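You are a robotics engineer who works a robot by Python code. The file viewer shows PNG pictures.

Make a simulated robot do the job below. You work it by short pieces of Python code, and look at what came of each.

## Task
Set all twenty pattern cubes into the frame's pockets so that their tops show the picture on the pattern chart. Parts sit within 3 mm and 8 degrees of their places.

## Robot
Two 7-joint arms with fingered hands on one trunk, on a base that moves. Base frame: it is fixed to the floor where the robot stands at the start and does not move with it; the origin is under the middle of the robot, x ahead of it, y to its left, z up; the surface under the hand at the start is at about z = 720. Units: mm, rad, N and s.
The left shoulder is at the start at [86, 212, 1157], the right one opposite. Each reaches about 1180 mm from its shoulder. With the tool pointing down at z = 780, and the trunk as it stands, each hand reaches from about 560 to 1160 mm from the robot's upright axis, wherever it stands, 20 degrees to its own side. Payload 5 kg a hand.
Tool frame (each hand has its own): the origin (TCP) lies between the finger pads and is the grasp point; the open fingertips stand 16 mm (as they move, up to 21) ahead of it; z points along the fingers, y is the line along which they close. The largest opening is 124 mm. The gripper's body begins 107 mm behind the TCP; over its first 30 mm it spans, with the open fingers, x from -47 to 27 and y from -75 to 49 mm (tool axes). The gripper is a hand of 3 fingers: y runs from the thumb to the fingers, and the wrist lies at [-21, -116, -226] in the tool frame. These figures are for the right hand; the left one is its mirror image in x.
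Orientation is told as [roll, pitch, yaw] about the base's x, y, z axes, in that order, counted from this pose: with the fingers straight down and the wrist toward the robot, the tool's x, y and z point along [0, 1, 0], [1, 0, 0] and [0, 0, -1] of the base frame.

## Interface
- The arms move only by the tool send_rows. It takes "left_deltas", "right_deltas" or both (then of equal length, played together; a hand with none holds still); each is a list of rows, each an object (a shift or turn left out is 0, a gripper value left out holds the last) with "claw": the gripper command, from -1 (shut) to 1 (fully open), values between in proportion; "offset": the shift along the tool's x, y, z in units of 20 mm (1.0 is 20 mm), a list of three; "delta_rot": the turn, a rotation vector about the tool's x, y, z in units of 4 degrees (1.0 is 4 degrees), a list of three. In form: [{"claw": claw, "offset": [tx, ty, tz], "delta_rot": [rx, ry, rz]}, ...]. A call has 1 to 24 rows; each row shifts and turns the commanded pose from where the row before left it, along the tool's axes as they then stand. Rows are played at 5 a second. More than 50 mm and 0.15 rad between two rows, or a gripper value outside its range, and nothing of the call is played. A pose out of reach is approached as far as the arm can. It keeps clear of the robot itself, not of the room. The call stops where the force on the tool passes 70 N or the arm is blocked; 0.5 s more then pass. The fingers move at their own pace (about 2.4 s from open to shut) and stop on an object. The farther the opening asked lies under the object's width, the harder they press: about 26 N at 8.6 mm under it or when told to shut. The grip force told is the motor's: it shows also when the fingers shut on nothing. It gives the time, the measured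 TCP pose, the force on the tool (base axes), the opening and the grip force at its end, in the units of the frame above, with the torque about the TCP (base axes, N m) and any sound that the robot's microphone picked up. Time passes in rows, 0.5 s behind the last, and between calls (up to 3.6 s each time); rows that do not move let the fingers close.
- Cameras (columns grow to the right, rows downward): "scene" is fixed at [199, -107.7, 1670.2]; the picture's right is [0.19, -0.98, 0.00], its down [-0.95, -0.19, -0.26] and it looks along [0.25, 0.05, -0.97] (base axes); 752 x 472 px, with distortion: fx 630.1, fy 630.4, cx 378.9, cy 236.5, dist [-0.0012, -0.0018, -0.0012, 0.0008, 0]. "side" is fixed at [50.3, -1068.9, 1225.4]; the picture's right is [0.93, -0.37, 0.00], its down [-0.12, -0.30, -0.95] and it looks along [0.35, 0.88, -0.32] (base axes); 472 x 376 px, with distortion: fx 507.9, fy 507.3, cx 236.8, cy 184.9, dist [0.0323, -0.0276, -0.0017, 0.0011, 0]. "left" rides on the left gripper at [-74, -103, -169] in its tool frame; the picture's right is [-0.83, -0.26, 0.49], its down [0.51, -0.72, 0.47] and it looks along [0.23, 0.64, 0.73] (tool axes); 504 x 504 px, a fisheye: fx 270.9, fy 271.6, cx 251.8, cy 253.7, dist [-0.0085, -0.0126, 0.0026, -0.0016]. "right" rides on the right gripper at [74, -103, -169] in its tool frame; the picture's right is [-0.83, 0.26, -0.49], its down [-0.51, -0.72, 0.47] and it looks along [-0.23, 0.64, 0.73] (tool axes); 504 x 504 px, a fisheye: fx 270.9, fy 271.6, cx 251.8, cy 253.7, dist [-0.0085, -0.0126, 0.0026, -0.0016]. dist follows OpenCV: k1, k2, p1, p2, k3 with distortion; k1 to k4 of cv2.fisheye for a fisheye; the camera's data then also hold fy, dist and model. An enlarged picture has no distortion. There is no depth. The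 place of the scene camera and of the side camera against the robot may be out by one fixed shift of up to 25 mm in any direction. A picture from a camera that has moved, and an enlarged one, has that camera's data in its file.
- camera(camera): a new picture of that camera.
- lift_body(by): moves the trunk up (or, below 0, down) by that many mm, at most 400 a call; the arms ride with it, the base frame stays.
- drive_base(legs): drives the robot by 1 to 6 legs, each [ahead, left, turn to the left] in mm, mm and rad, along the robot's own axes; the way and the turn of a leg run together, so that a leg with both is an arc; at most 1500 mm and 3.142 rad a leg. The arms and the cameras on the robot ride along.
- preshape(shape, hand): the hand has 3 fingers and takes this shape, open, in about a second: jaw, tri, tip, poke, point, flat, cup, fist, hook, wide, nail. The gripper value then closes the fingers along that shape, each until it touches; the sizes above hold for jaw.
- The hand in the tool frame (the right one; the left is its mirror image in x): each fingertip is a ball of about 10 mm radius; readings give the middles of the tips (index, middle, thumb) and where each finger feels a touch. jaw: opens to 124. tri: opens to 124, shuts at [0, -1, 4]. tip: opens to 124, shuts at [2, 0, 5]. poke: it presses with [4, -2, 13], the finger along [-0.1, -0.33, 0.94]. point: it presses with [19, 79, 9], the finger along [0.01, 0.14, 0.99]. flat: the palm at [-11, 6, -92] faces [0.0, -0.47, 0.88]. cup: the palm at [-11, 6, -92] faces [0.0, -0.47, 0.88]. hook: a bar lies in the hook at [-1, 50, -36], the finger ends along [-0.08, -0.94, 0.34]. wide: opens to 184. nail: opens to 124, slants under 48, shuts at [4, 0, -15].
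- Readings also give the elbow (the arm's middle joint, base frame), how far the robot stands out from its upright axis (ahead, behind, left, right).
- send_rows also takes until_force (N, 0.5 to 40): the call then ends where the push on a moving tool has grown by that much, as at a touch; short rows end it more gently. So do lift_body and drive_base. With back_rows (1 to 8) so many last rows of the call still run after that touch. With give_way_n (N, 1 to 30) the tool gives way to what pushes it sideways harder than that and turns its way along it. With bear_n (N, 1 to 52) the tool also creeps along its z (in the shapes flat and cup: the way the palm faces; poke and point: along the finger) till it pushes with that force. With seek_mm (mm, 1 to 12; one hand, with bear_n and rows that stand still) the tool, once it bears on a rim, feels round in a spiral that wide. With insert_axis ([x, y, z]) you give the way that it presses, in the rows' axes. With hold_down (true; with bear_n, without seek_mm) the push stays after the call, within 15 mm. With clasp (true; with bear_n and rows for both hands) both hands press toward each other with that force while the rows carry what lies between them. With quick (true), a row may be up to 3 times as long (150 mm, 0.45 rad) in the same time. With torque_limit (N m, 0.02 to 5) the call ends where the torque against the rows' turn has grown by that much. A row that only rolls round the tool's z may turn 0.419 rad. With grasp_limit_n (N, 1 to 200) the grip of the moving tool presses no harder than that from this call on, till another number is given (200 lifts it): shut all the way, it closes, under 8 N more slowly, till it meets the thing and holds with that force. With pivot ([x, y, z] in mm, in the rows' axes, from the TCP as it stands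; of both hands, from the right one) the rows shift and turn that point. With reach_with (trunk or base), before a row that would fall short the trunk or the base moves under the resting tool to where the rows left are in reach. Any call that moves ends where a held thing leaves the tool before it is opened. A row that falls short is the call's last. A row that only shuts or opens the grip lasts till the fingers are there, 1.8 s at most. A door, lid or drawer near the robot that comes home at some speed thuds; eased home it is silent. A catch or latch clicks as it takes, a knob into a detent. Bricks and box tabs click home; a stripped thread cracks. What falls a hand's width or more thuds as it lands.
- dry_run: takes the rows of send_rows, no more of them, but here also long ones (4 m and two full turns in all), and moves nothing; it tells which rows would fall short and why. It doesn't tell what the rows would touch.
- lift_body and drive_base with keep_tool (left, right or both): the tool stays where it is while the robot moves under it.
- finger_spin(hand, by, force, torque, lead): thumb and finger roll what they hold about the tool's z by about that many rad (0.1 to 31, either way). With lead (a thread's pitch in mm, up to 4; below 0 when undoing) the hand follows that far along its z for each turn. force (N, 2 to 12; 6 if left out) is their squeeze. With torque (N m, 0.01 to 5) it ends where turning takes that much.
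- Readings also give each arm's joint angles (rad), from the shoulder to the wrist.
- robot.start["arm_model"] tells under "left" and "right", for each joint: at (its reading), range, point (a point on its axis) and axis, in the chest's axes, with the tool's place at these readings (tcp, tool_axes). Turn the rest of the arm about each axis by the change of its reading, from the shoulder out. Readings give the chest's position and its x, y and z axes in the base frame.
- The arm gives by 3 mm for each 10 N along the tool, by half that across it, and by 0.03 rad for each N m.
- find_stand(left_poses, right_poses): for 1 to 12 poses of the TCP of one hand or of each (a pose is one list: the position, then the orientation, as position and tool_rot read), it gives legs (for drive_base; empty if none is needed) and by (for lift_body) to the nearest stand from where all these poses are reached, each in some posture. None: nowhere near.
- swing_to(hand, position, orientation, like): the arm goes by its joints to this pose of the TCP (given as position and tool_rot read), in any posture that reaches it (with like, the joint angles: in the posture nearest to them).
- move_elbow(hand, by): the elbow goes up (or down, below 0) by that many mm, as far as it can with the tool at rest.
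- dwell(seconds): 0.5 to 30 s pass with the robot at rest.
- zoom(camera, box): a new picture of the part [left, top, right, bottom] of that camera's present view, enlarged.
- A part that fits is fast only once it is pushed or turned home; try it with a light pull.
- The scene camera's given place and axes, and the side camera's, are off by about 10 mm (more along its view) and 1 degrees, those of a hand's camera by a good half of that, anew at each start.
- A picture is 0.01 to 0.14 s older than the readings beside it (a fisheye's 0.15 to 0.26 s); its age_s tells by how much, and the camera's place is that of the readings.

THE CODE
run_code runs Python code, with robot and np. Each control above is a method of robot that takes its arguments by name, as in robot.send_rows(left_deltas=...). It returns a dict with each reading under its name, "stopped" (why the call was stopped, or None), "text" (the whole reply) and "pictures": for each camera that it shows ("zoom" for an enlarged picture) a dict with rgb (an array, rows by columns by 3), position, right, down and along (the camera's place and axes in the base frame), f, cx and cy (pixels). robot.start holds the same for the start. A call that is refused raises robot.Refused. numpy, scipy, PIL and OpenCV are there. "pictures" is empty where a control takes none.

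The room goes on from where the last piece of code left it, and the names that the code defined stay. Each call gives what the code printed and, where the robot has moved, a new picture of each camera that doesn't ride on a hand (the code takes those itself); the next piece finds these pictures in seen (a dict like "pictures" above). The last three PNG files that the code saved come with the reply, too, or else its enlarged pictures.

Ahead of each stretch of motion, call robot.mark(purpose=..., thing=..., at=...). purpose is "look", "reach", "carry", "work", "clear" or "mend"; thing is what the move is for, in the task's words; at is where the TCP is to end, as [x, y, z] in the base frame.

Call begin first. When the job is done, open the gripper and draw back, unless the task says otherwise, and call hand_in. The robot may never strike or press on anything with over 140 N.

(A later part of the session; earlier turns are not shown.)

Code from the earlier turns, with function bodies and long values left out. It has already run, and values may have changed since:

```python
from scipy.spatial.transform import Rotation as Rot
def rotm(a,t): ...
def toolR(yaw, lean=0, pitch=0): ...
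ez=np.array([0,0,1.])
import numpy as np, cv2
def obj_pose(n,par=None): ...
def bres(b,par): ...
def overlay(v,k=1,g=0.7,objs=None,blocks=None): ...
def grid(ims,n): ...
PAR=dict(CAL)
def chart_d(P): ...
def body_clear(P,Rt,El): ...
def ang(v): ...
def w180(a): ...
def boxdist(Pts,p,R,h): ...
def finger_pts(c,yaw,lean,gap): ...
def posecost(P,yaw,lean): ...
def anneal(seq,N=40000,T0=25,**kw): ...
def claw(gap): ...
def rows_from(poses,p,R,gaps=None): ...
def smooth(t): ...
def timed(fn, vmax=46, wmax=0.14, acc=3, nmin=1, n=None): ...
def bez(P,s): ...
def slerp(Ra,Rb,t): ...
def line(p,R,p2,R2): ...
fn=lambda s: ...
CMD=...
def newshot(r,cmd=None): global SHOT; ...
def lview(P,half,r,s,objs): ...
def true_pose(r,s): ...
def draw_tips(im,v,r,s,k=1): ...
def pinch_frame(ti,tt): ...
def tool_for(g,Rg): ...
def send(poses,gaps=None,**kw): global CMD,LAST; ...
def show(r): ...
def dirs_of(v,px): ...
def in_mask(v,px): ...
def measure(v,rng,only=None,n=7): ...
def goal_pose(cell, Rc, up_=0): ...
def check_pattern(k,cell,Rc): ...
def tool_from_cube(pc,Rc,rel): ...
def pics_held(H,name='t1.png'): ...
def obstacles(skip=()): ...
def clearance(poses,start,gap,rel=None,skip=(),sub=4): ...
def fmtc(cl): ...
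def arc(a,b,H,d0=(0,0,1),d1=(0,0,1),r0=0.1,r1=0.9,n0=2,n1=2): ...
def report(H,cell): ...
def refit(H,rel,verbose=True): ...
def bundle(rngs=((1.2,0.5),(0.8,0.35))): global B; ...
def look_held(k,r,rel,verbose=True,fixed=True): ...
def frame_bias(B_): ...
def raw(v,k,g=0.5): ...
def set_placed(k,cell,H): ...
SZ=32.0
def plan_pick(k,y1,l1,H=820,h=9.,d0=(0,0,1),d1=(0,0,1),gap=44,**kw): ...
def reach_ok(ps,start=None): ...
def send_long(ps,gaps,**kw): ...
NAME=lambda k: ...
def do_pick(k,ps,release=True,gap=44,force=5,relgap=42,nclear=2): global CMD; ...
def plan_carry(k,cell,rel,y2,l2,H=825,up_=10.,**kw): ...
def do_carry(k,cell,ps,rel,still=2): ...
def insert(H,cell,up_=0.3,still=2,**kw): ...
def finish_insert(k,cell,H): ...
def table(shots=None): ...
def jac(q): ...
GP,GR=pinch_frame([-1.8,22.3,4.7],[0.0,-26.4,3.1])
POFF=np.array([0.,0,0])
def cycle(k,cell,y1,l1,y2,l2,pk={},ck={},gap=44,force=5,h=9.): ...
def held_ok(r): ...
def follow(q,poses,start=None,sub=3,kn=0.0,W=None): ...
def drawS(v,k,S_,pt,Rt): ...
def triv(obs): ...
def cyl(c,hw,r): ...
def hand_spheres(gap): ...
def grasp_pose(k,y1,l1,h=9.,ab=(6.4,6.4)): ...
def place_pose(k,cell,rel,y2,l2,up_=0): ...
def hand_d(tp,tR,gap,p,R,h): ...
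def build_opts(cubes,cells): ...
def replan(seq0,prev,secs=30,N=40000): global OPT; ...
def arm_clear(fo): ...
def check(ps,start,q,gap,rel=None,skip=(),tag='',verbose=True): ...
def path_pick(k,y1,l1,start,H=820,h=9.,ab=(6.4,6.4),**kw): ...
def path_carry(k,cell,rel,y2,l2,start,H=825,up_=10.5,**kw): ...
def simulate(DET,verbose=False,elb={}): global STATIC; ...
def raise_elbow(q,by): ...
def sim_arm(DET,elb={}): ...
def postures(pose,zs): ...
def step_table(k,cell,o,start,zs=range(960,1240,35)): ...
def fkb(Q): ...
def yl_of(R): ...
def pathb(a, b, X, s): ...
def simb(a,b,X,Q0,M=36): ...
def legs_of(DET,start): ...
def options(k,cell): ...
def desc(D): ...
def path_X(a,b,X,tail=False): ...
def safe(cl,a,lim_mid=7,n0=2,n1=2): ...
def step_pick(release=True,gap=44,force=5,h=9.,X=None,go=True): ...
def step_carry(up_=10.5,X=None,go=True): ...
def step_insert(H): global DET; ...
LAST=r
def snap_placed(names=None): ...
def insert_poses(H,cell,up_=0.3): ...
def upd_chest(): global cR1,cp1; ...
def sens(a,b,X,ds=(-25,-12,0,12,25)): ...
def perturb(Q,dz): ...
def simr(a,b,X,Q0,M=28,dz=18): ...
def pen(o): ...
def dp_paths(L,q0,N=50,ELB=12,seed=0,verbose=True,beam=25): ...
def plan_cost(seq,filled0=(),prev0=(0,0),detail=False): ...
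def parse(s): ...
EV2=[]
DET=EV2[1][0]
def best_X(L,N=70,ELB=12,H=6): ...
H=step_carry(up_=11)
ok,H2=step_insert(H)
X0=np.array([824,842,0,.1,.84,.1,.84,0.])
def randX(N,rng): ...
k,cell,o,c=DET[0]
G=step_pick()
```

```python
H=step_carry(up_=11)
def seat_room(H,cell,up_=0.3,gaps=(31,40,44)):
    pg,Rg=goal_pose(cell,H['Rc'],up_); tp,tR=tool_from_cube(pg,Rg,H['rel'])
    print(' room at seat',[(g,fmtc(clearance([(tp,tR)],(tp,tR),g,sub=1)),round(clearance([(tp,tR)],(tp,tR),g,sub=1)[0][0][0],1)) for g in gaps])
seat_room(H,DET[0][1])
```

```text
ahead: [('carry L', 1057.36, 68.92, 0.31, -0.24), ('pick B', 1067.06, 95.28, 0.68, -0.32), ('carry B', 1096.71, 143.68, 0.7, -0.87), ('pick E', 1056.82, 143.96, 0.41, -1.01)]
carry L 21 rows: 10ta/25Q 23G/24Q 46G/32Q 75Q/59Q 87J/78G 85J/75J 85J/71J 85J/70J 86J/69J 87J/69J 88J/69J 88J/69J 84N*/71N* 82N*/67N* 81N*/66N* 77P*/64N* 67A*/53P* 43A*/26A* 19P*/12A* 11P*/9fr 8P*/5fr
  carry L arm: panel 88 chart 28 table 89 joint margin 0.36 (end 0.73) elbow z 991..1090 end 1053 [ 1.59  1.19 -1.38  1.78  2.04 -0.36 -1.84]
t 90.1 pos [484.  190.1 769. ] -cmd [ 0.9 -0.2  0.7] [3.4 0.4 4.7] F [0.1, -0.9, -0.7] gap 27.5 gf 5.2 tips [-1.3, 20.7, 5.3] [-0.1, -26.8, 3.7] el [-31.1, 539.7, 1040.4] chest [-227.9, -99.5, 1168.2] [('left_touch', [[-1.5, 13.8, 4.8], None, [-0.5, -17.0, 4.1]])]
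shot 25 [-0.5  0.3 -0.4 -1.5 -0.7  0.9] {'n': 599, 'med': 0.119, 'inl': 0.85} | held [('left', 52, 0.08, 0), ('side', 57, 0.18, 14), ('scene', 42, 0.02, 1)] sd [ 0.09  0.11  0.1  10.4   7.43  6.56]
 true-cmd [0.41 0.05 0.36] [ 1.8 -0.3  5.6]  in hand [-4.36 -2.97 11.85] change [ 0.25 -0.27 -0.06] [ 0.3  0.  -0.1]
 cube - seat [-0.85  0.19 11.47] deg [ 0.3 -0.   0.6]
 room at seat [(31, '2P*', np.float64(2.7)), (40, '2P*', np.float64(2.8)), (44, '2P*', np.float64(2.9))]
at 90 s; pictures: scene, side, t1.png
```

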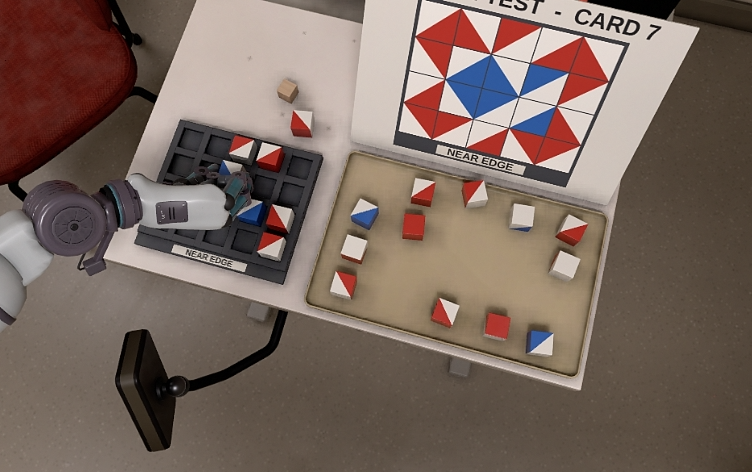

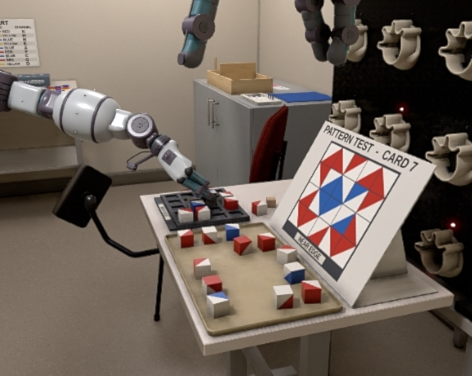

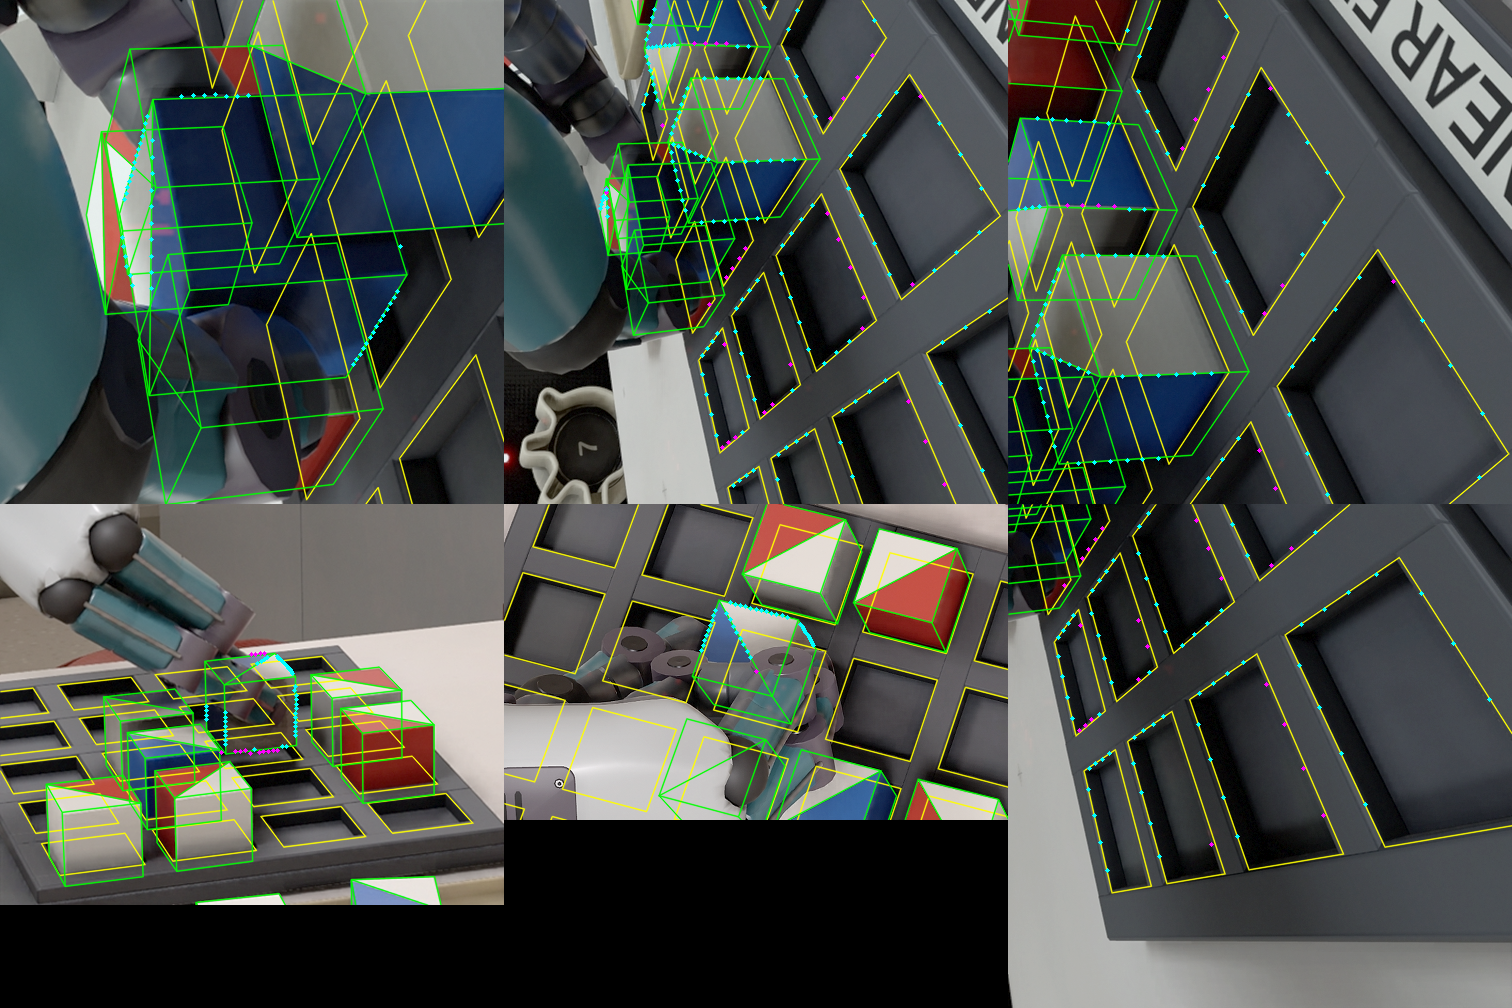

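```python
ok,H2=step_insert(H)
```

```text
t 91.7 pos [485.  189.8 757.8] -cmd [ 1.4 -0.5  0.7] [-1.1 -1.9  2.6] F [-0.3, 0.1, 0.4] gap 27.5 gf 5.5 tips [-1.3, 20.7, 5.3] [-0.1, -26.8, 3.7] el [-28.9, 539.2, 1031.7] chest [-227.9, -99.5, 1168.2] [('left_touch', [[-1.1, 14.1, 4.4], None, [-1.4, -18.2, 4.3]])]
 mean force [0.09, 0.4, -0.15]
shot 26 [-0.3  0.5 -0.2 -0.7 -1.4 -0.5] {'n': 498, 'med': 0.13, 'inl': 0.82} | held [('left', 31, 0.07, 0), ('side', 36, 0.13, 2), ('scene', 41, 0.02, 0)] sd [ 0.12  0.13  0.11 10.19  8.36  9.67]
 true-cmd [1.03 0.09 0.52] [-1.8 -3.3  2.1]  in hand [-4.79 -2.66 11.54] change [-0.43  0.31 -0.31] [-0.3 -0.2  0. ]
 cube - seat [-0.19 -0.31  0.4 ] deg [-0.4  0.1 -0.5]
SEATED
at 92 s; pictures: scene, side, t1.png
```

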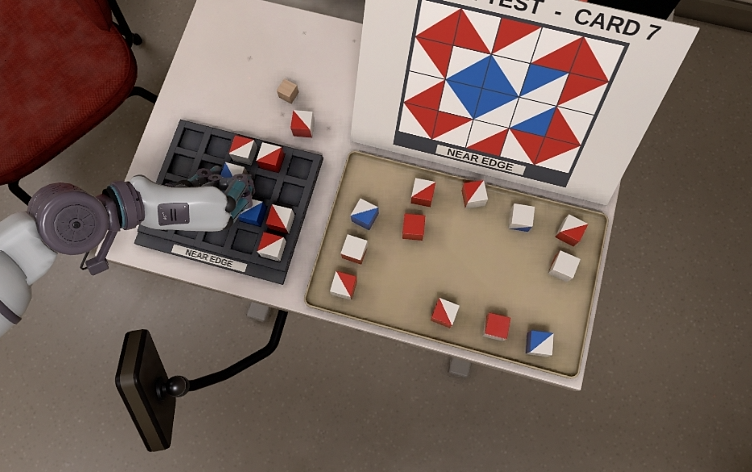

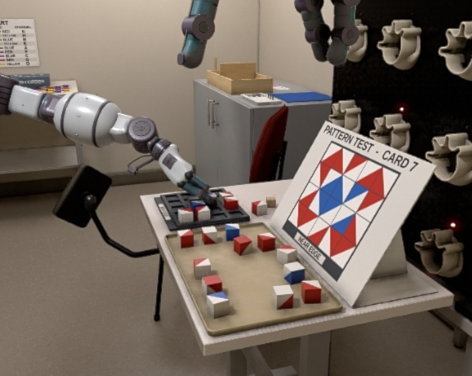

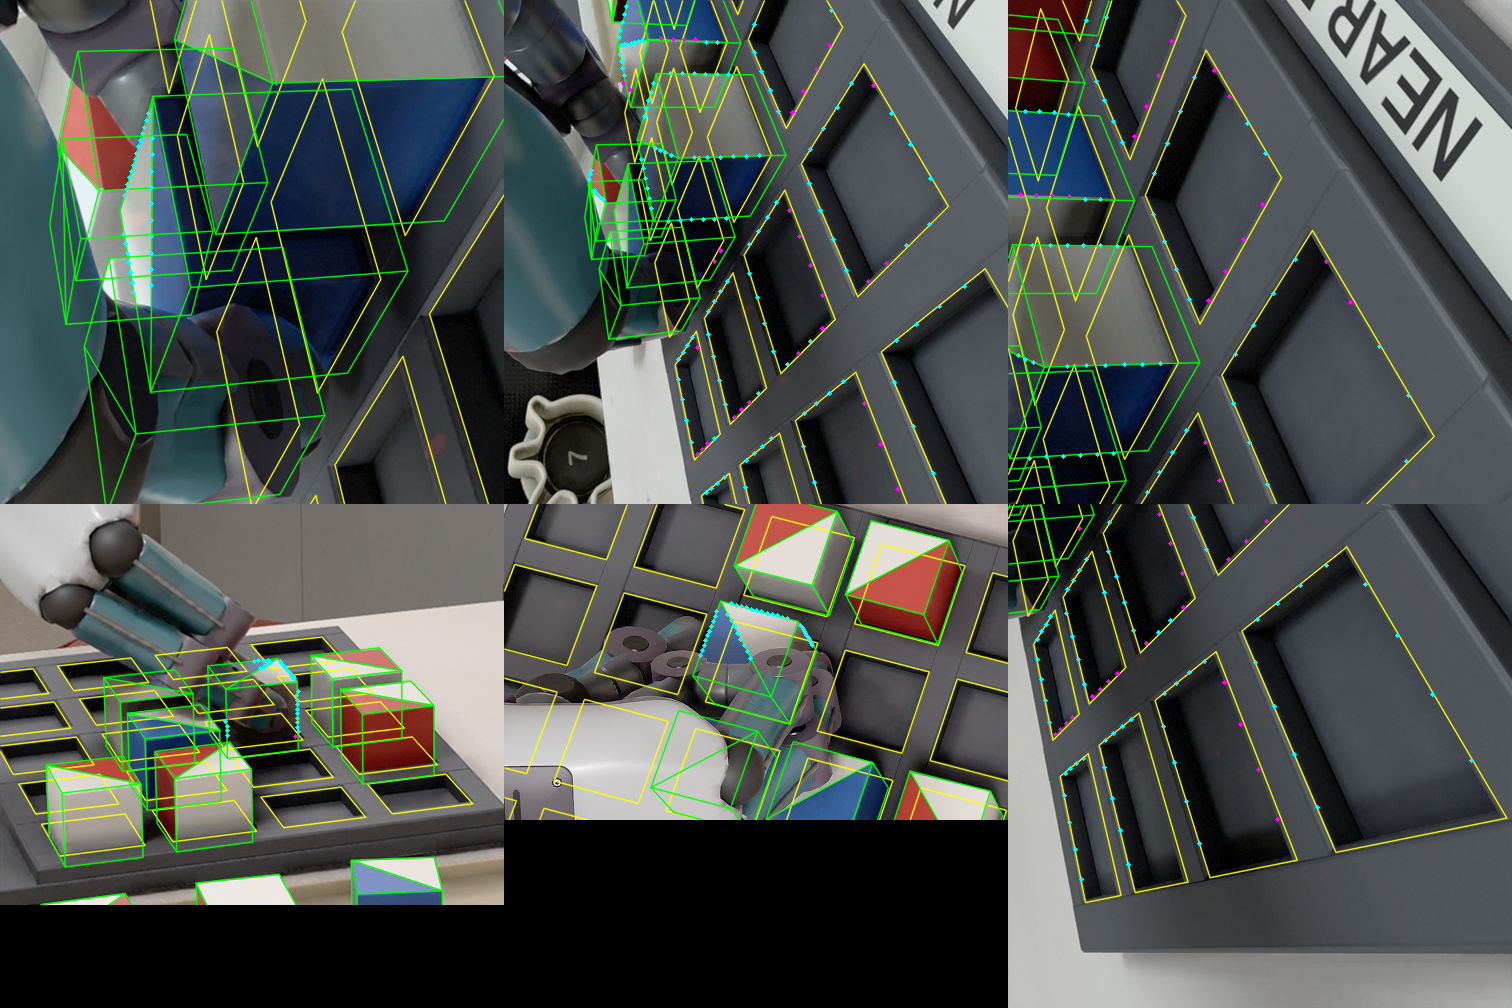

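```python
EB_T=np.array([1.5,0.3,0.4]); EB_F=np.array([1.1,0.0,0.2])
print([(k,c) for k,c,_,_ in DET])
G=step_pick(); print('placed:'); snap_placed(['H*','P*','A*','L*','K*']); H=step_carry(up_=10.5)
```

```text
[('B', (3, 2)), ('E', (3, 3)), ('R', (0, 0)), ('T', (0, 1)), ('D', (2, 1)), ('G', (2, 0)), ('I', (3, 0)), ('O', (1, 0)), ('F', (1, 1)), ('C', (3, 1)), ('J', (0, 4)), ('Q', (1, 4)), ('S', (1, 3))]
 ahead: [('pick B', 1030.86, 95.56, 0.71, -0.37), ('carry B', 1065.85, 111.55, 0.78, -0.96), ('pick E', 1028.55, 130.28, 0.41, -1.07), ('carry E', 1098.23, 93.58, 0.37, -0.61)]
pick B 11 rows: 3P* 6L* 24L* 39L* 47H* 59F 60F 48B 24B 5B 4B
  pick B arm: panel 127 chart 113 table 111 joint margin 0.71 (end 0.89) elbow z 1031..1068 end 1031 [ 1.84  0.49 -1.47  1.27  1.87 -1.   -0.96]
t 96.8 pos [ 526.1 -107.3  751.4] -cmd [ 2.5 -1.6  1.2] [ 2.9 -5.2  1.2] F [-0.3, 0.4, 0.5] gap 25.5 gf 5.1 tips [-1.3, 20.7, 5.3] [0.1, -27.3, 3.9] el [210.9, 300.4, 1036.0] chest [-227.3, -101.0, 1169.9] [('left_touch', [[-1.1, 14.1, 5.1], None, [-0.6, -18.3, 4.4]])]
shot 27 [-0.6  0.4  0.3  0.6  1.3 -1.5] {'n': 155, 'med': 0.062, 'inl': 0.99} | held [('left', 46, 0.03, 0), ('side', 26, 0.03, 0), ('scene', 10, 0.05, 0)] sd [ 0.15  0.14  0.17 13.91 12.85  5.55]
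 true-cmd [ 1.96 -1.19  1.53] [ 3.5 -3.9 -0.4]  in hand [-1.32 -2.53 11.83] change [-0.43 -0.25  0.93] [-0.5 -0.1  1.1]
placed:
 ahead: [('carry B', 1070.97, 114.41, 0.79, -0.95), ('pick E', 1031.08, 133.62, 0.42, -1.07), ('carry E', 1133.81, 100.92, 0.36, -0.64), ('pick R', 1012.2, 33.2, 0.16, -0.88)]
carry B 12 rows: 13ta/16ri 31ta/19G 38G/21G 44F/31F 50F/39F 50N*/39N* 50N*/39N* 48N*/36P* 39P*/23A* 24P*/13A* 19fr/8fr 15fr/4fr
  carry B arm: panel 136 chart 121 table 166 joint margin 0.83 (end 0.84) elbow z 1041..1085 end 1070 [ 1.77  1.07 -1.43  1.62  2.03 -1.11 -1.24]
t 99.8 pos [398.3 196.6 767.8] -cmd [-0.1  0.2 -0.1] [ 3.6 -5.4  1.4] F [0.8, 0.1, 0.6] gap 24.9 gf 5.2 tips [-1.3, 20.7, 5.3] [0.1, -27.3, 3.9] el [32.9, 515.9, 1072.2] chest [-227.2, -101.0, 1169.7] [('left_touch', [[-1.2, 14.2, 4.7], None, [0.1, -17.4, 3.5]])]
shot 28 [ 0.5  0.8 -0.6 -0.4  1.  -1.1] {'n': 147, 'med': 0.07, 'inl': 0.94} | held [('left', 76, 0.03, 0), ('side', 54, 0.09, 0), ('scene', 29, 0.02, 0)] sd [0.08 0.12 0.13 8.76 5.89 4.08]
 true-cmd [ 0.37  1.01 -0.7 ] [ 3.2 -4.4  0.3]  in hand [-1.56 -2.55 11.57] change [-0.24 -0.01 -0.27] [-0.5 -0.1  0.1]
 cube - seat [-0.91  1.07  9.87] deg [-0.3 -0.2 -0.1]
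at 100 s; pictures: scene, side, t1.png
```

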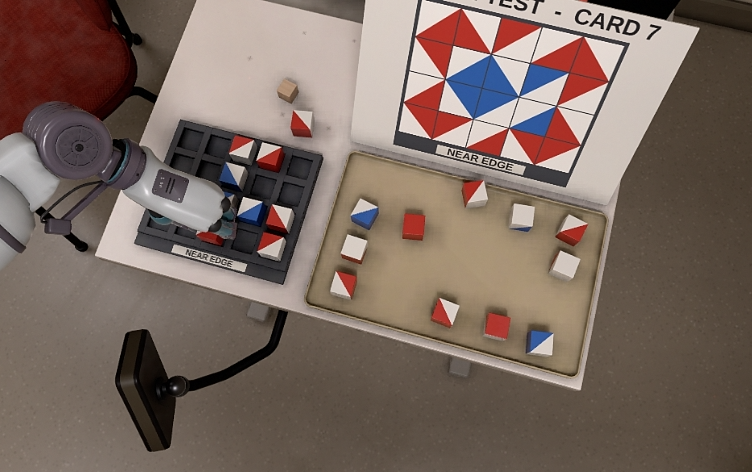

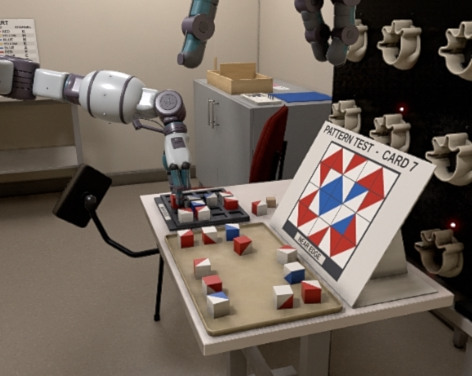

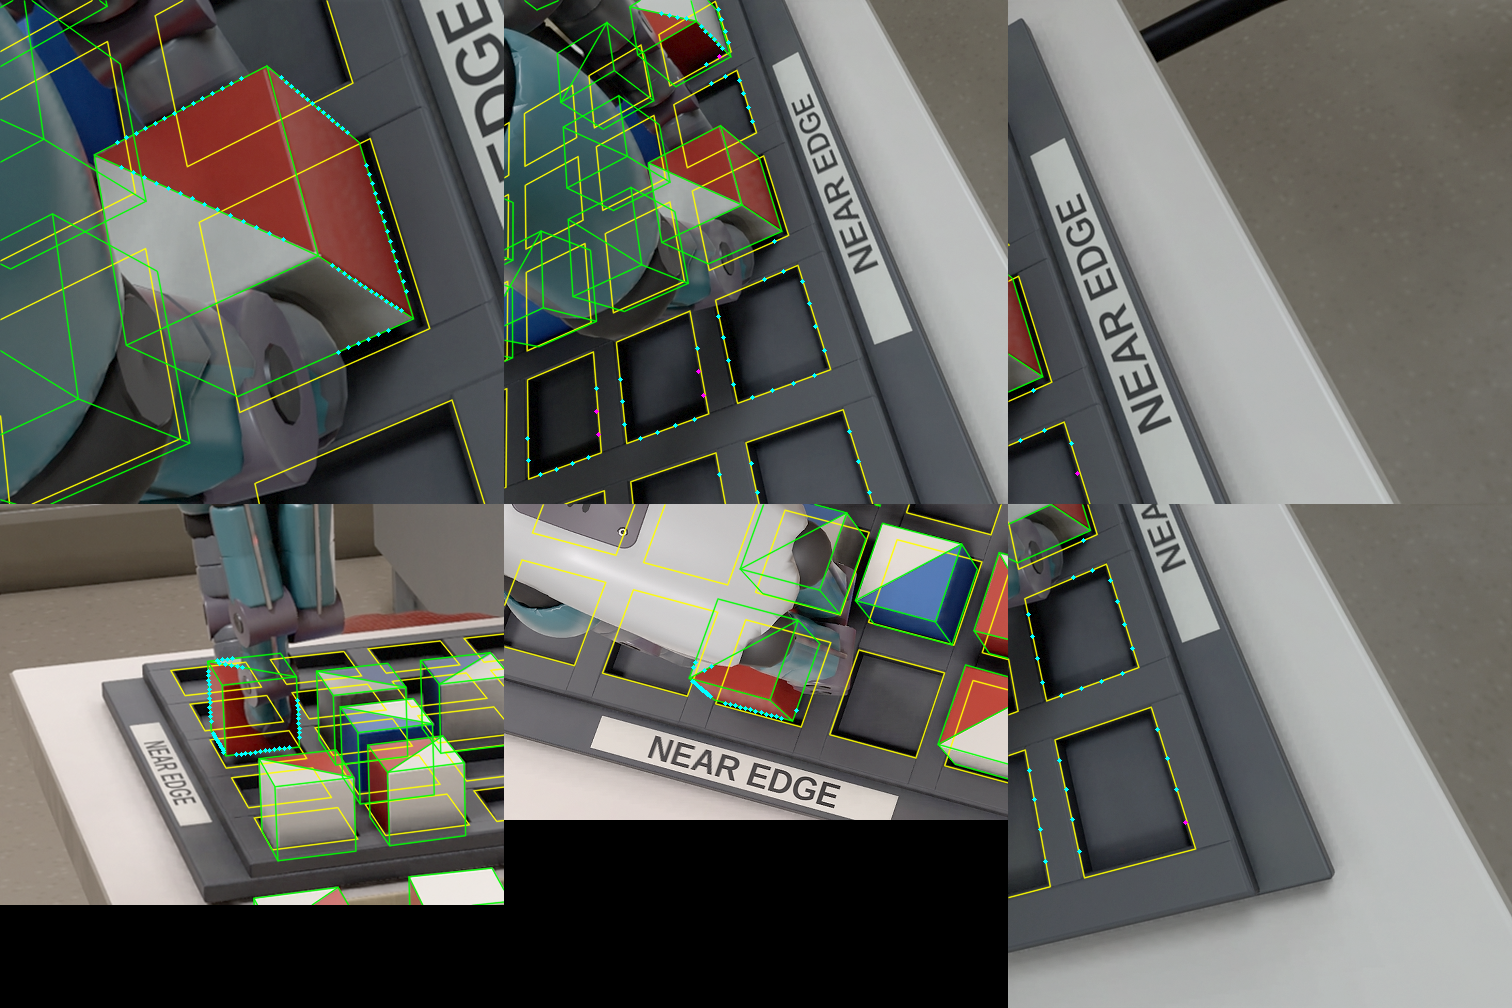

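```python
DRIFT=np.array([0.6,-0.4,0])
ok,H2=step_insert(H)
```

```text
t 101.4 pos [400.4 195.4 758.1] -cmd [ 1.6 -0.3 -0.2] [-2.2 -8.1  0.5] F [0.4, -0.3, -0.4] gap 24.9 gf 4.8 tips [-1.3, 20.7, 5.3] [0.1, -27.3, 3.9] el [36.6, 510.8, 1068.4] chest [-227.3, -101.0, 1169.7] [('left_touch', [[-0.5, 13.7, 4.6], None, [0.0, -18.3, 3.7]])]
 mean force [-0.13, 0.26, -0.13]
shot 29 [-0.7  0.2  0.1 -0.9  0.3 -1.7] {'n': 142, 'med': 0.063, 'inl': 0.96} | held [('left', 54, 0.02, 0), ('side', 27, 0.07, 0), ('scene', 15, 0.07, 0)] sd [ 0.1   0.14  0.2  13.29  9.79  4.67]
 true-cmd [ 0.93 -0.08 -0.13] [-3.1 -7.7 -1.2]  in hand [-1.62 -2.66 11.48] change [-0.06 -0.12 -0.08] [ 0.1  0.  -0. ]
 cube - seat [-0.06 -0.64  0.93] deg [-0.2 -0.2 -0.1]
SEATED
at 101 s; pictures: scene, side, t1.png
```

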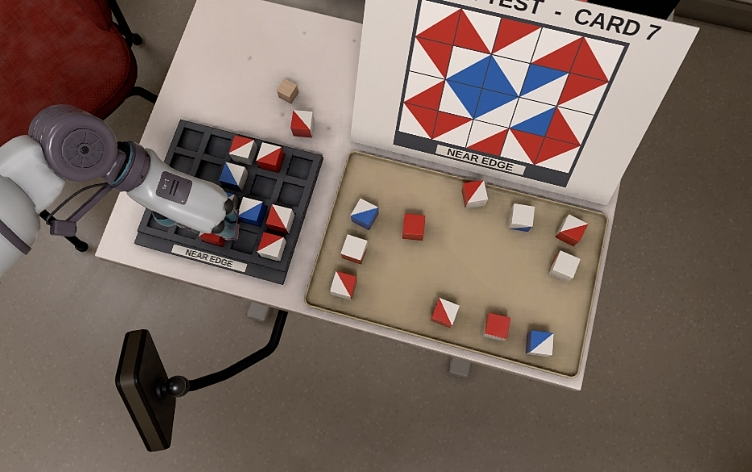

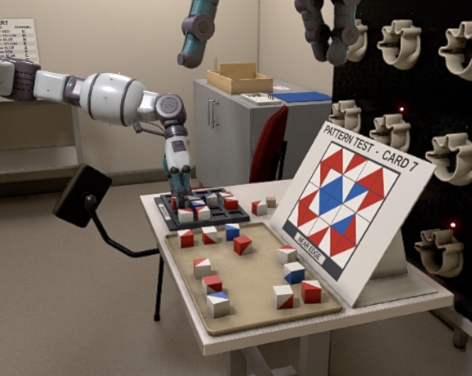

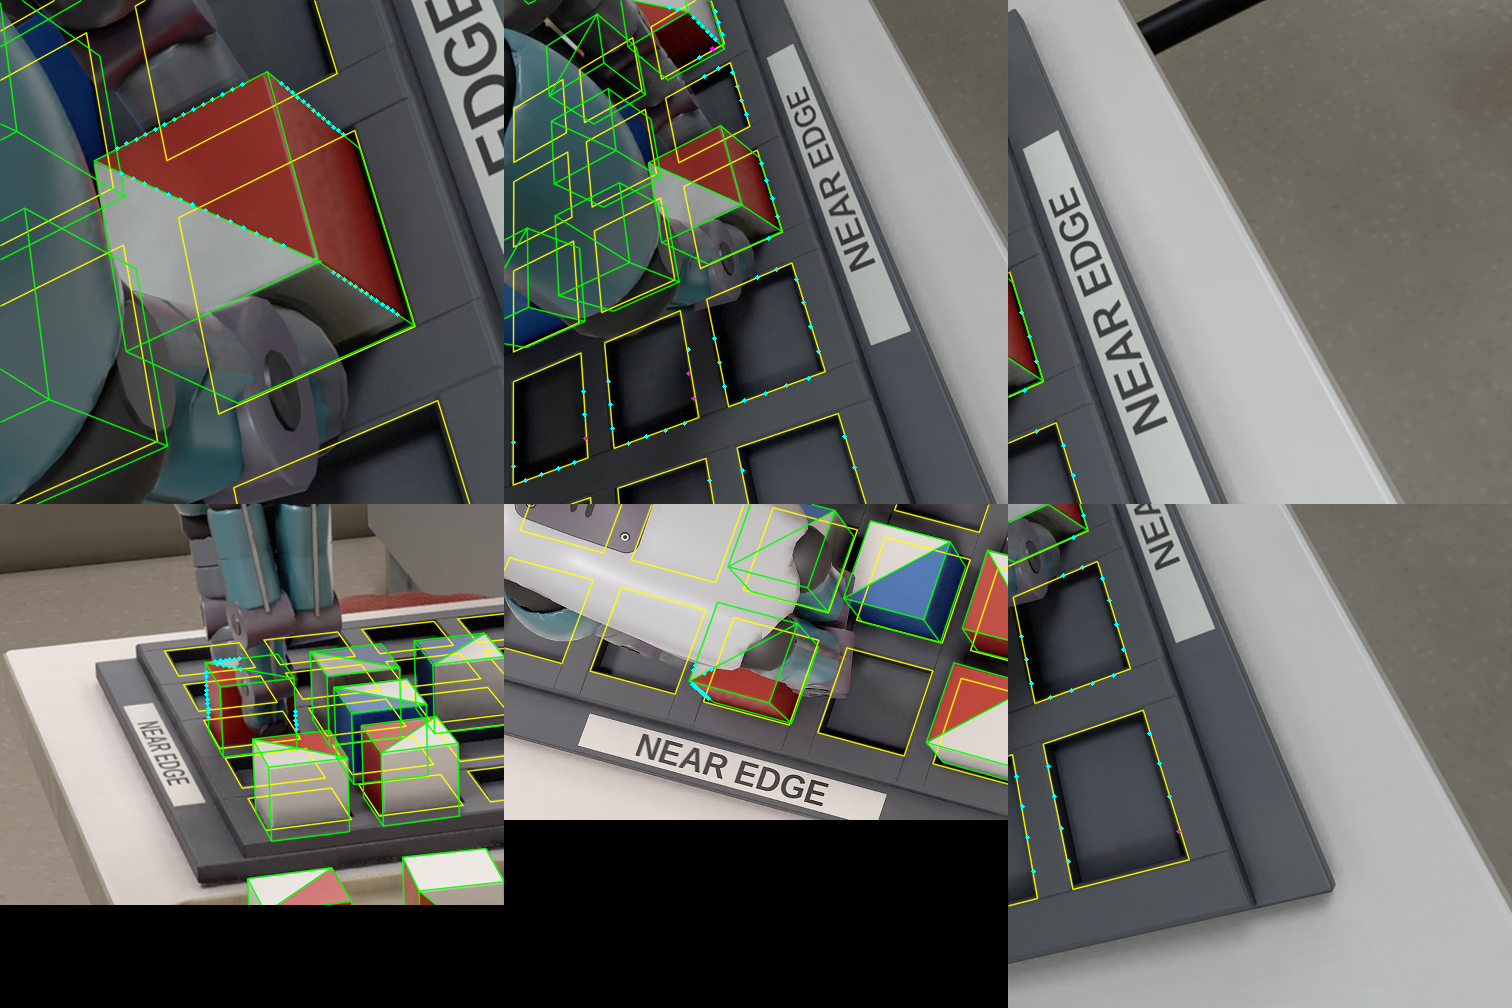

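```python
def tilt_goal(cell,Rc,fdir,al,u=0.5,delta=None):
    # cube pose with its low edge u above the pocket floor, its top leaning toward fdir (frame axes) by al degrees
    Rf=rotm([0,0,1],PAR['frame'][3]/1000); f=Rf@np.array(fdir,float); T_=rotm(np.cross(ez,f),np.radians(al))
    pg,Rg=goal_pose(cell,T_.T@Rc); depth=PAR['frame'][2]-PAR['zpocket'][0]
    if delta is None: delta=max(0,depth-u)*np.tan(np.radians(al))
    E1=np.array([pg[0],pg[1],PAR['zpocket'][0]+u])+f*(17.05-delta)
    return E1+T_@(-f*16+ez*15.85),T_@Rg,E1
def tilt_test(k,cell,y1,y2,fdir,extra=()):
    for h in (6,8):
        tp,tR,rel,_=grasp_pose(k,y1,0,h=h); t0=place_pose(k,cell,rel,y2,0); Rc=t0[1]@rel[1]; s=''
        for al in (10,13,16,19):
            pg,Rg,_=tilt_goal(cell,Rc,fdir,al); t=tool_from_cube(pg,Rg,rel); Rf=rotm([0,0,1],PAR['frame'][3]/1000)
            nb=(cell[0]+fdir[0],cell[1]+fdir[1]); pn=goal_pose(nb,Rf)[0]
            s+=' | %d: '%al+' '.join('%.1f'%hand_d(*t,g,pn,Rf,SZ/2) for g in (31,38,42))+' fr %.1f'%hand_d(*t,38,*obstacles()[-7][1:])
        print(k,cell,'h',h,s)
print(obstacles()[-7][0],PAR['frame'][2]-PAR['zpocket'][0])
tilt_test('E',(3,3),-108,-4,(-1,0,0)); tilt_test('S',(1,3),-87,-94,(0,-1,0)); tilt_test('F',(1,1),-107,-94,(0,1,0))
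```

```text
frame 5.357954482641844
E (3, 3) h 6  | 10: 0.3 -2.9 -4.6 fr 5.5 | 13: 2.1 -0.7 -2.1 fr 4.7 | 16: 4.2 1.1 -0.8 fr 3.8 | 19: 5.7 2.5 0.8 fr 2.9
E (3, 3) h 8  | 10: -0.1 -3.5 -5.5 fr 3.6 | 13: 1.3 -1.8 -3.5 fr 2.7 | 16: 3.1 0.3 -1.3 fr 1.9 | 19: 5.0 1.8 -0.1 fr 1.0
S (1, 3) h 6  | 10: 0.9 -2.4 -4.3 fr 5.6 | 13: 2.7 -0.4 -2.1 fr 4.6 | 16: 4.6 1.6 -0.3 fr 3.6 | 19: 6.4 3.2 1.5 fr 2.6
S (1, 3) h 8  | 10: 0.5 -2.9 -4.9 fr 3.6 | 13: 1.9 -1.4 -3.2 fr 2.7 | 16: 3.6 0.5 -1.1 fr 1.7 | 19: 5.5 2.4 0.5 fr 0.7
F (1, 1) h 6  | 10: 0.3 -2.9 -4.6 fr 5.5 | 13: 2.1 -0.7 -2.1 fr 4.7 | 16: 4.2 1.1 -0.8 fr 3.8 | 19: 5.7 2.5 0.8 fr 2.9
F (1, 1) h 8  | 10: -0.1 -3.5 -5.5 fr 3.6 | 13: 1.3 -1.8 -3.5 fr 2.7 | 16: 3.1 0.3 -1.3 fr 1.9 | 19: 5.0 1.8 -0.1 fr 1.0
at 101 s; pictures: none, as the robot has not moved
```

```python
TILT={'E':((-1,0,0),16)}
def place_pose(k,cell,rel,y2,l2,up_=0):
    fy=np.degrees(PAR['frame'][3]/1000); y=fy+90*round((y2-fy)/90)
    Rc=toolR(y,l2)@GR.T@rel[1]; pg,Rg=goal_pose(cell,Rc,up_); check_pattern(k,cell,Rg)
    if k in TILT:
        fdir,al=TILT[k]; Rf=rotm([0,0,1],PAR['frame'][3]/1000); T_=rotm(np.cross(ez,Rf@np.array(fdir,float)),np.radians(al))
        pg,Rg,_=tilt_goal(cell,T_@Rg,fdir,al,u=up_,delta=2.6 if up_>5 else None)
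    return tool_from_cube(pg+POFF,Rg,rel)
def tilt_report(H,k,cell):
    fdir,al=TILT[k]; Rf=rotm([0,0,1],PAR['frame'][3]/1000); f=Rf@np.array(fdir,float); side=np.cross(ez,f)
    pg,Rg,_=tilt_goal(cell,H['Rc'],fdir,al); T_=rotm(side,np.radians(al)); D=H['Rc']@Rg.T
    E1=H['pc']+D@T_@(f*16-ez*15.85); c=goal_pose(cell,T_.T@H['Rc'])[0]; er=np.degrees(Rot.from_matrix(D).as_rotvec())
    out=dict(delta=17.05-(E1-c)@f,side=(E1-c)@side,u=E1[2]-PAR['zpocket'][0],tilt=al+er@side,roll=er@f,yaw=er[2])
    print(' low edge:',{a:round(float(b),2) for a,b in out.items()}); return out
G=step_pick(h=6.3); H=step_carry(up_=9.5); tilt_report(H,'E',(3,3))
```

```text
ahead: [('pick E', 1033.67, 143.65, 0.42, -1.07), ('carry E', 1110.46, 36.62, 0.24, -0.53), ('pick R', 1001.25, 25.79, 0.25, -0.77), ('carry R', 1050.16, 29.8, 0.37, -0.24)]
pick E 17 rows: 4B* 6B* 22B* 37M* 46N* 53N* 65J 69F 73F 76G 79G 79C 72D 58D 27E 6E 2ri
  pick E arm: panel 153 chart 84 table 154 joint margin 0.42 (end 0.42) elbow z 1033..1078 end 1033 [ 1.87  0.02 -1.49  0.89  1.93 -1.12 -1.16]
t 108.0 pos [ 508.6 -337.1  752.3] -cmd [ 2.5  2.3 -0.6] [ 1.3 -5.8  3. ] F [0.8, 0.0, 0.0] gap 25.3 gf 5.2 tips [-1.9, 21.9, 5.9] [0.0, -26.2, 4.1] el [254.4, 83.0, 1032.6] chest [-227.3, -101.0, 1169.8] [('left_touch', [[-0.7, 13.7, 5.0], None, [-0.2, -17.5, 4.1]])]
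shot 30 [-0.5 -1.1  0.6  0.3  0.1 -0.2] {'n': 149, 'med': 0.088, 'inl': 0.99} | held [('left', 46, 0.09, 0), ('side', 24, 0.07, 0), ('scene', 50, 0.09, 1)] sd [ 0.13  0.12  0.21 13.73 11.73  4.79]
 true-cmd [ 1.96  1.12 -0.  ] [ 1.6 -5.7  2.8]  in hand [-0.88 -2.57 13.01] change [ 0.   -0.2  -0.59] [ 0.9 -0.3  0.7]
 ahead: [('carry E', 1060.41, 34.01, 0.25, -0.45), ('elbow', 1060, 1143), ('pick R', 1031.82, 28.4, 0.25, -0.83), ('carry R', 1077.99, 45.24, 0.1, -0.29)]
carry E 18 rows: 9ri/13ri 25ri/17ri 28D/18I 31D/21D 39D/27D 48D/33D 56D/49D 51G/40G 52G/40G 52J/43J 52J/42J 53J/42J 44M*/33M* 37M*/28M* 30M*/17M* 18P*/8M* 8P*/7fr 5P*/3fr
  carry E arm: panel 35 chart 92 table 128 joint margin 0.25 (end 0.29) elbow z 1042..1105 end 1055 [ 1.61  1.19 -1.5   2.22  0.16 -1.01  1.46]
t 112.1 pos [390.1 150.6 774.2] -cmd [ 1.4 -3.4  2.2] [-0.6 -2.2 -3.4] F [0.3, -0.4, -0.5] gap 23.9 gf 5.0 tips [-1.9, 21.9, 5.9] [0.0, -26.2, 4.1] el [-26.4, 541.8, 1053.7] chest [-227.9, -101.3, 1168.5] [('left_touch', [[-1.1, 13.8, 4.6], None, [0.3, -17.7, 4.4]])]
shot 31 [-0.2  1.9 -0.7  0.5 -0.3 -0. ] {'n': 319, 'med': 0.076, 'inl': 0.93} | held [('left', 75, 0.04, 0), ('side', 46, 0.15, 5), ('scene', 37, 0.09, 0)] sd [0.12 0.1  0.14 6.58 8.71 4.56]
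 true-cmd [ 1.25 -1.54  1.56] [-0.2 -2.6 -3.4]  in hand [-0.56 -2.32 13.64] change [0.32 0.25 0.63] [-1.2  0.1  0.1]
 cube - seat [-2.8  -1.   14.18] deg [ -1.1 -17.3  -0.3]
 low edge: {'delta': 3.8, 'side': 1.08, 'u': 10.08, 'tilt': 17.38, 'roll': -0.19, 'yaw': -0.27}
at 112 s; pictures: scene, side, t1.png
```

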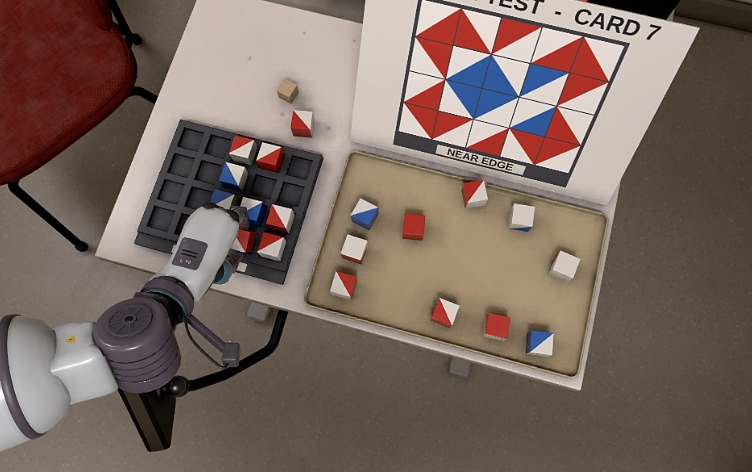

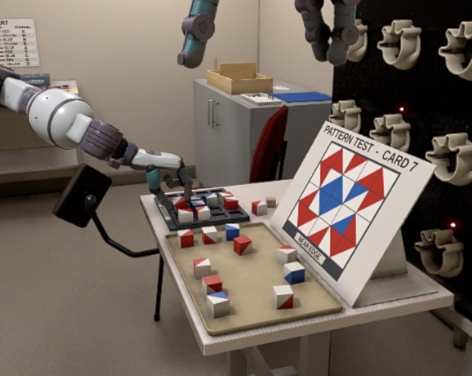

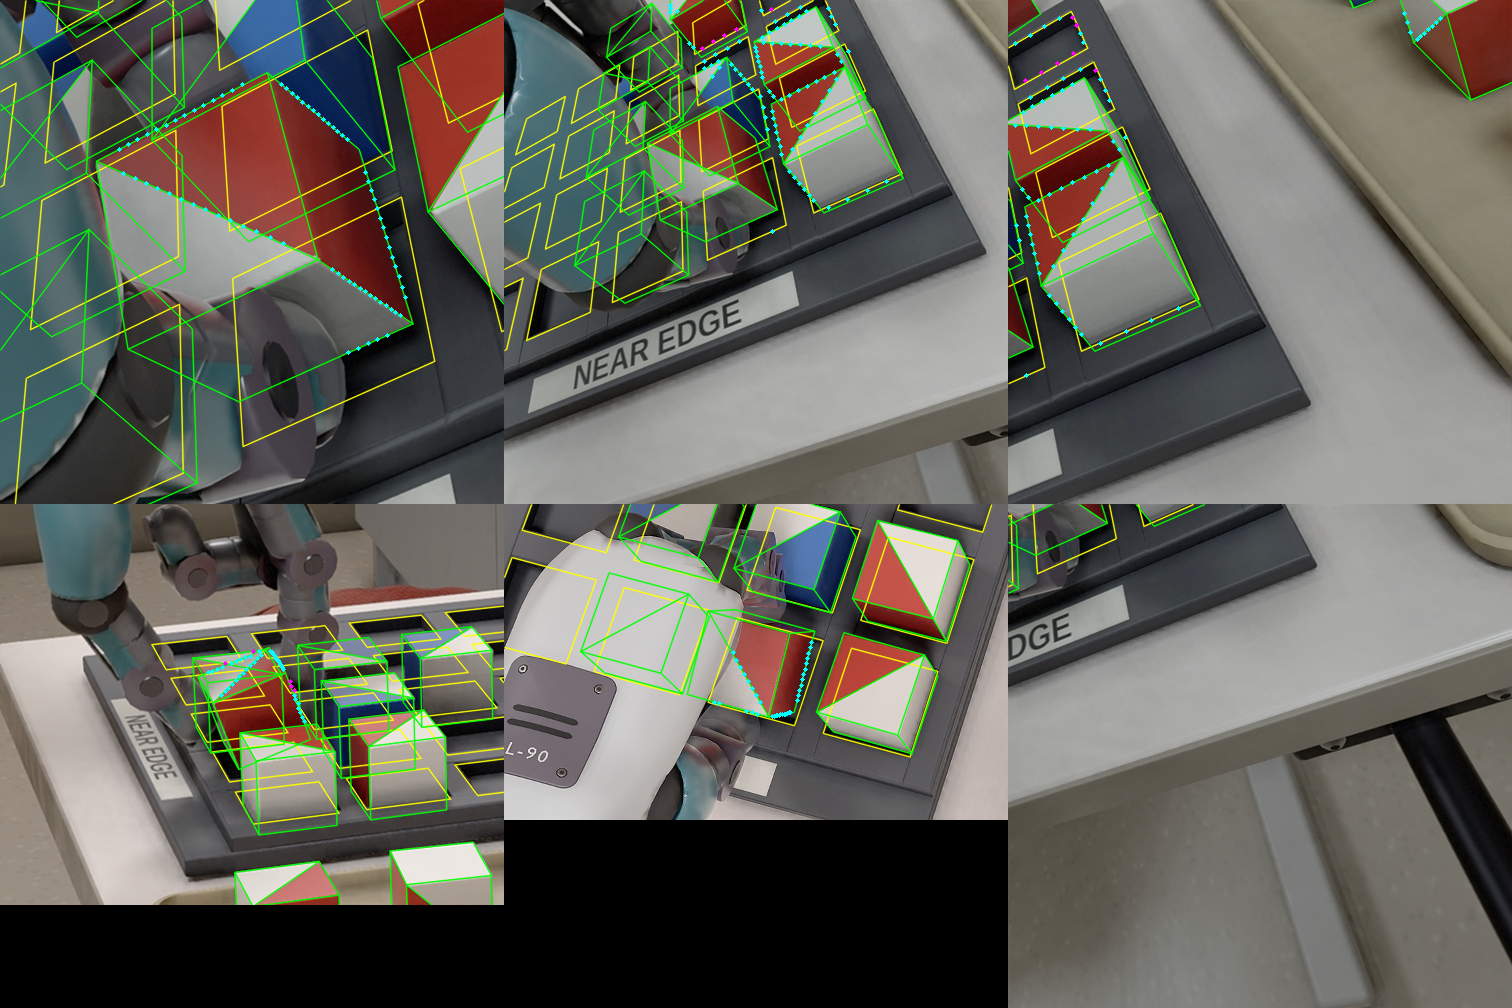

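```python
def cmd_for(H,pg,Rg,drift=None):
    D=Rg@H['Rc'].T; p0,Ra=H['cmd']; return p0+(pg-(DRIFT if drift is None else drift)+D@(H['pt']-H['pc'])-H['pt']),D@Ra
def tilt_insert(H,k,cell,steps=((7.5,2.6),(5.2,2.5),(3.2,2.0),(1.5,1.5),(0.4,1.25)),drift=None,still=2):
    fdir,al=TILT[k]; ps=[cmd_for(H,*tilt_goal(cell,H['Rc'],fdir,al,u=u,delta=d)[:2],drift) for u,d in steps]
    a=arm_clear(follow(LAST['left_joint angles'],ps,tuple(CMD))); print(' panel',a[:,0].min().round()); assert a[:,0].min()>15
    r=send(ps+[ps[-1]]*still,until_force=5); show(r); print(' mean force',r.get('left_mean force'))
    H2=look_held(k,r,H['rel']); t=tilt_report(H2,k,cell); pics_held(H2); return H2,t
upd_chest(); DRIFT=np.array([0.5,0.3,0])
H2,t=tilt_insert(H,'E',(3,3))
```

```text
panel 32.0
t 113.7 pos [388.2 153.6 763.5] -cmd [ 1.7 -1.5  1.4] [-3.4 -5.4 -0.5] F [2.7, -2.0, 1.8] gap 23.9 gf 4.8 tips [-1.7, 22.1, 6.6] [0.0, -26.2, 4.1] el [-26.7, 540.2, 1049.6] chest [-227.8, -101.6, 1168.4] [('left_touch', [[-1.0, 14.9, 6.0], None, [-0.4, -17.1, 4.3]])]
 mean force [2.4, -0.87, 1.75]
shot 32 [-0.1  1.2 -0.4  0.  -0.5  0.3] {'n': 260, 'med': 0.083, 'inl': 0.93} | held [('left', 61, 0.05, 0), ('side', 41, 0.12, 2), ('scene', 32, 0.06, 0)] sd [0.13 0.11 0.13 6.94 9.23 4.72]
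 true-cmd [ 1.52 -0.27  1.  ] [-3.3 -5.9 -0.2]  in hand [-0.67 -1.42 13.4 ] change [-0.1   0.9  -0.24] [-0.3 -0.2  0.4]
 low edge: {'delta': 1.95, 'side': -0.84, 'u': 0.26, 'tilt': 16.48, 'roll': 0.22, 'yaw': -0.28}
at 114 s; pictures: scene, side, t1.png
```

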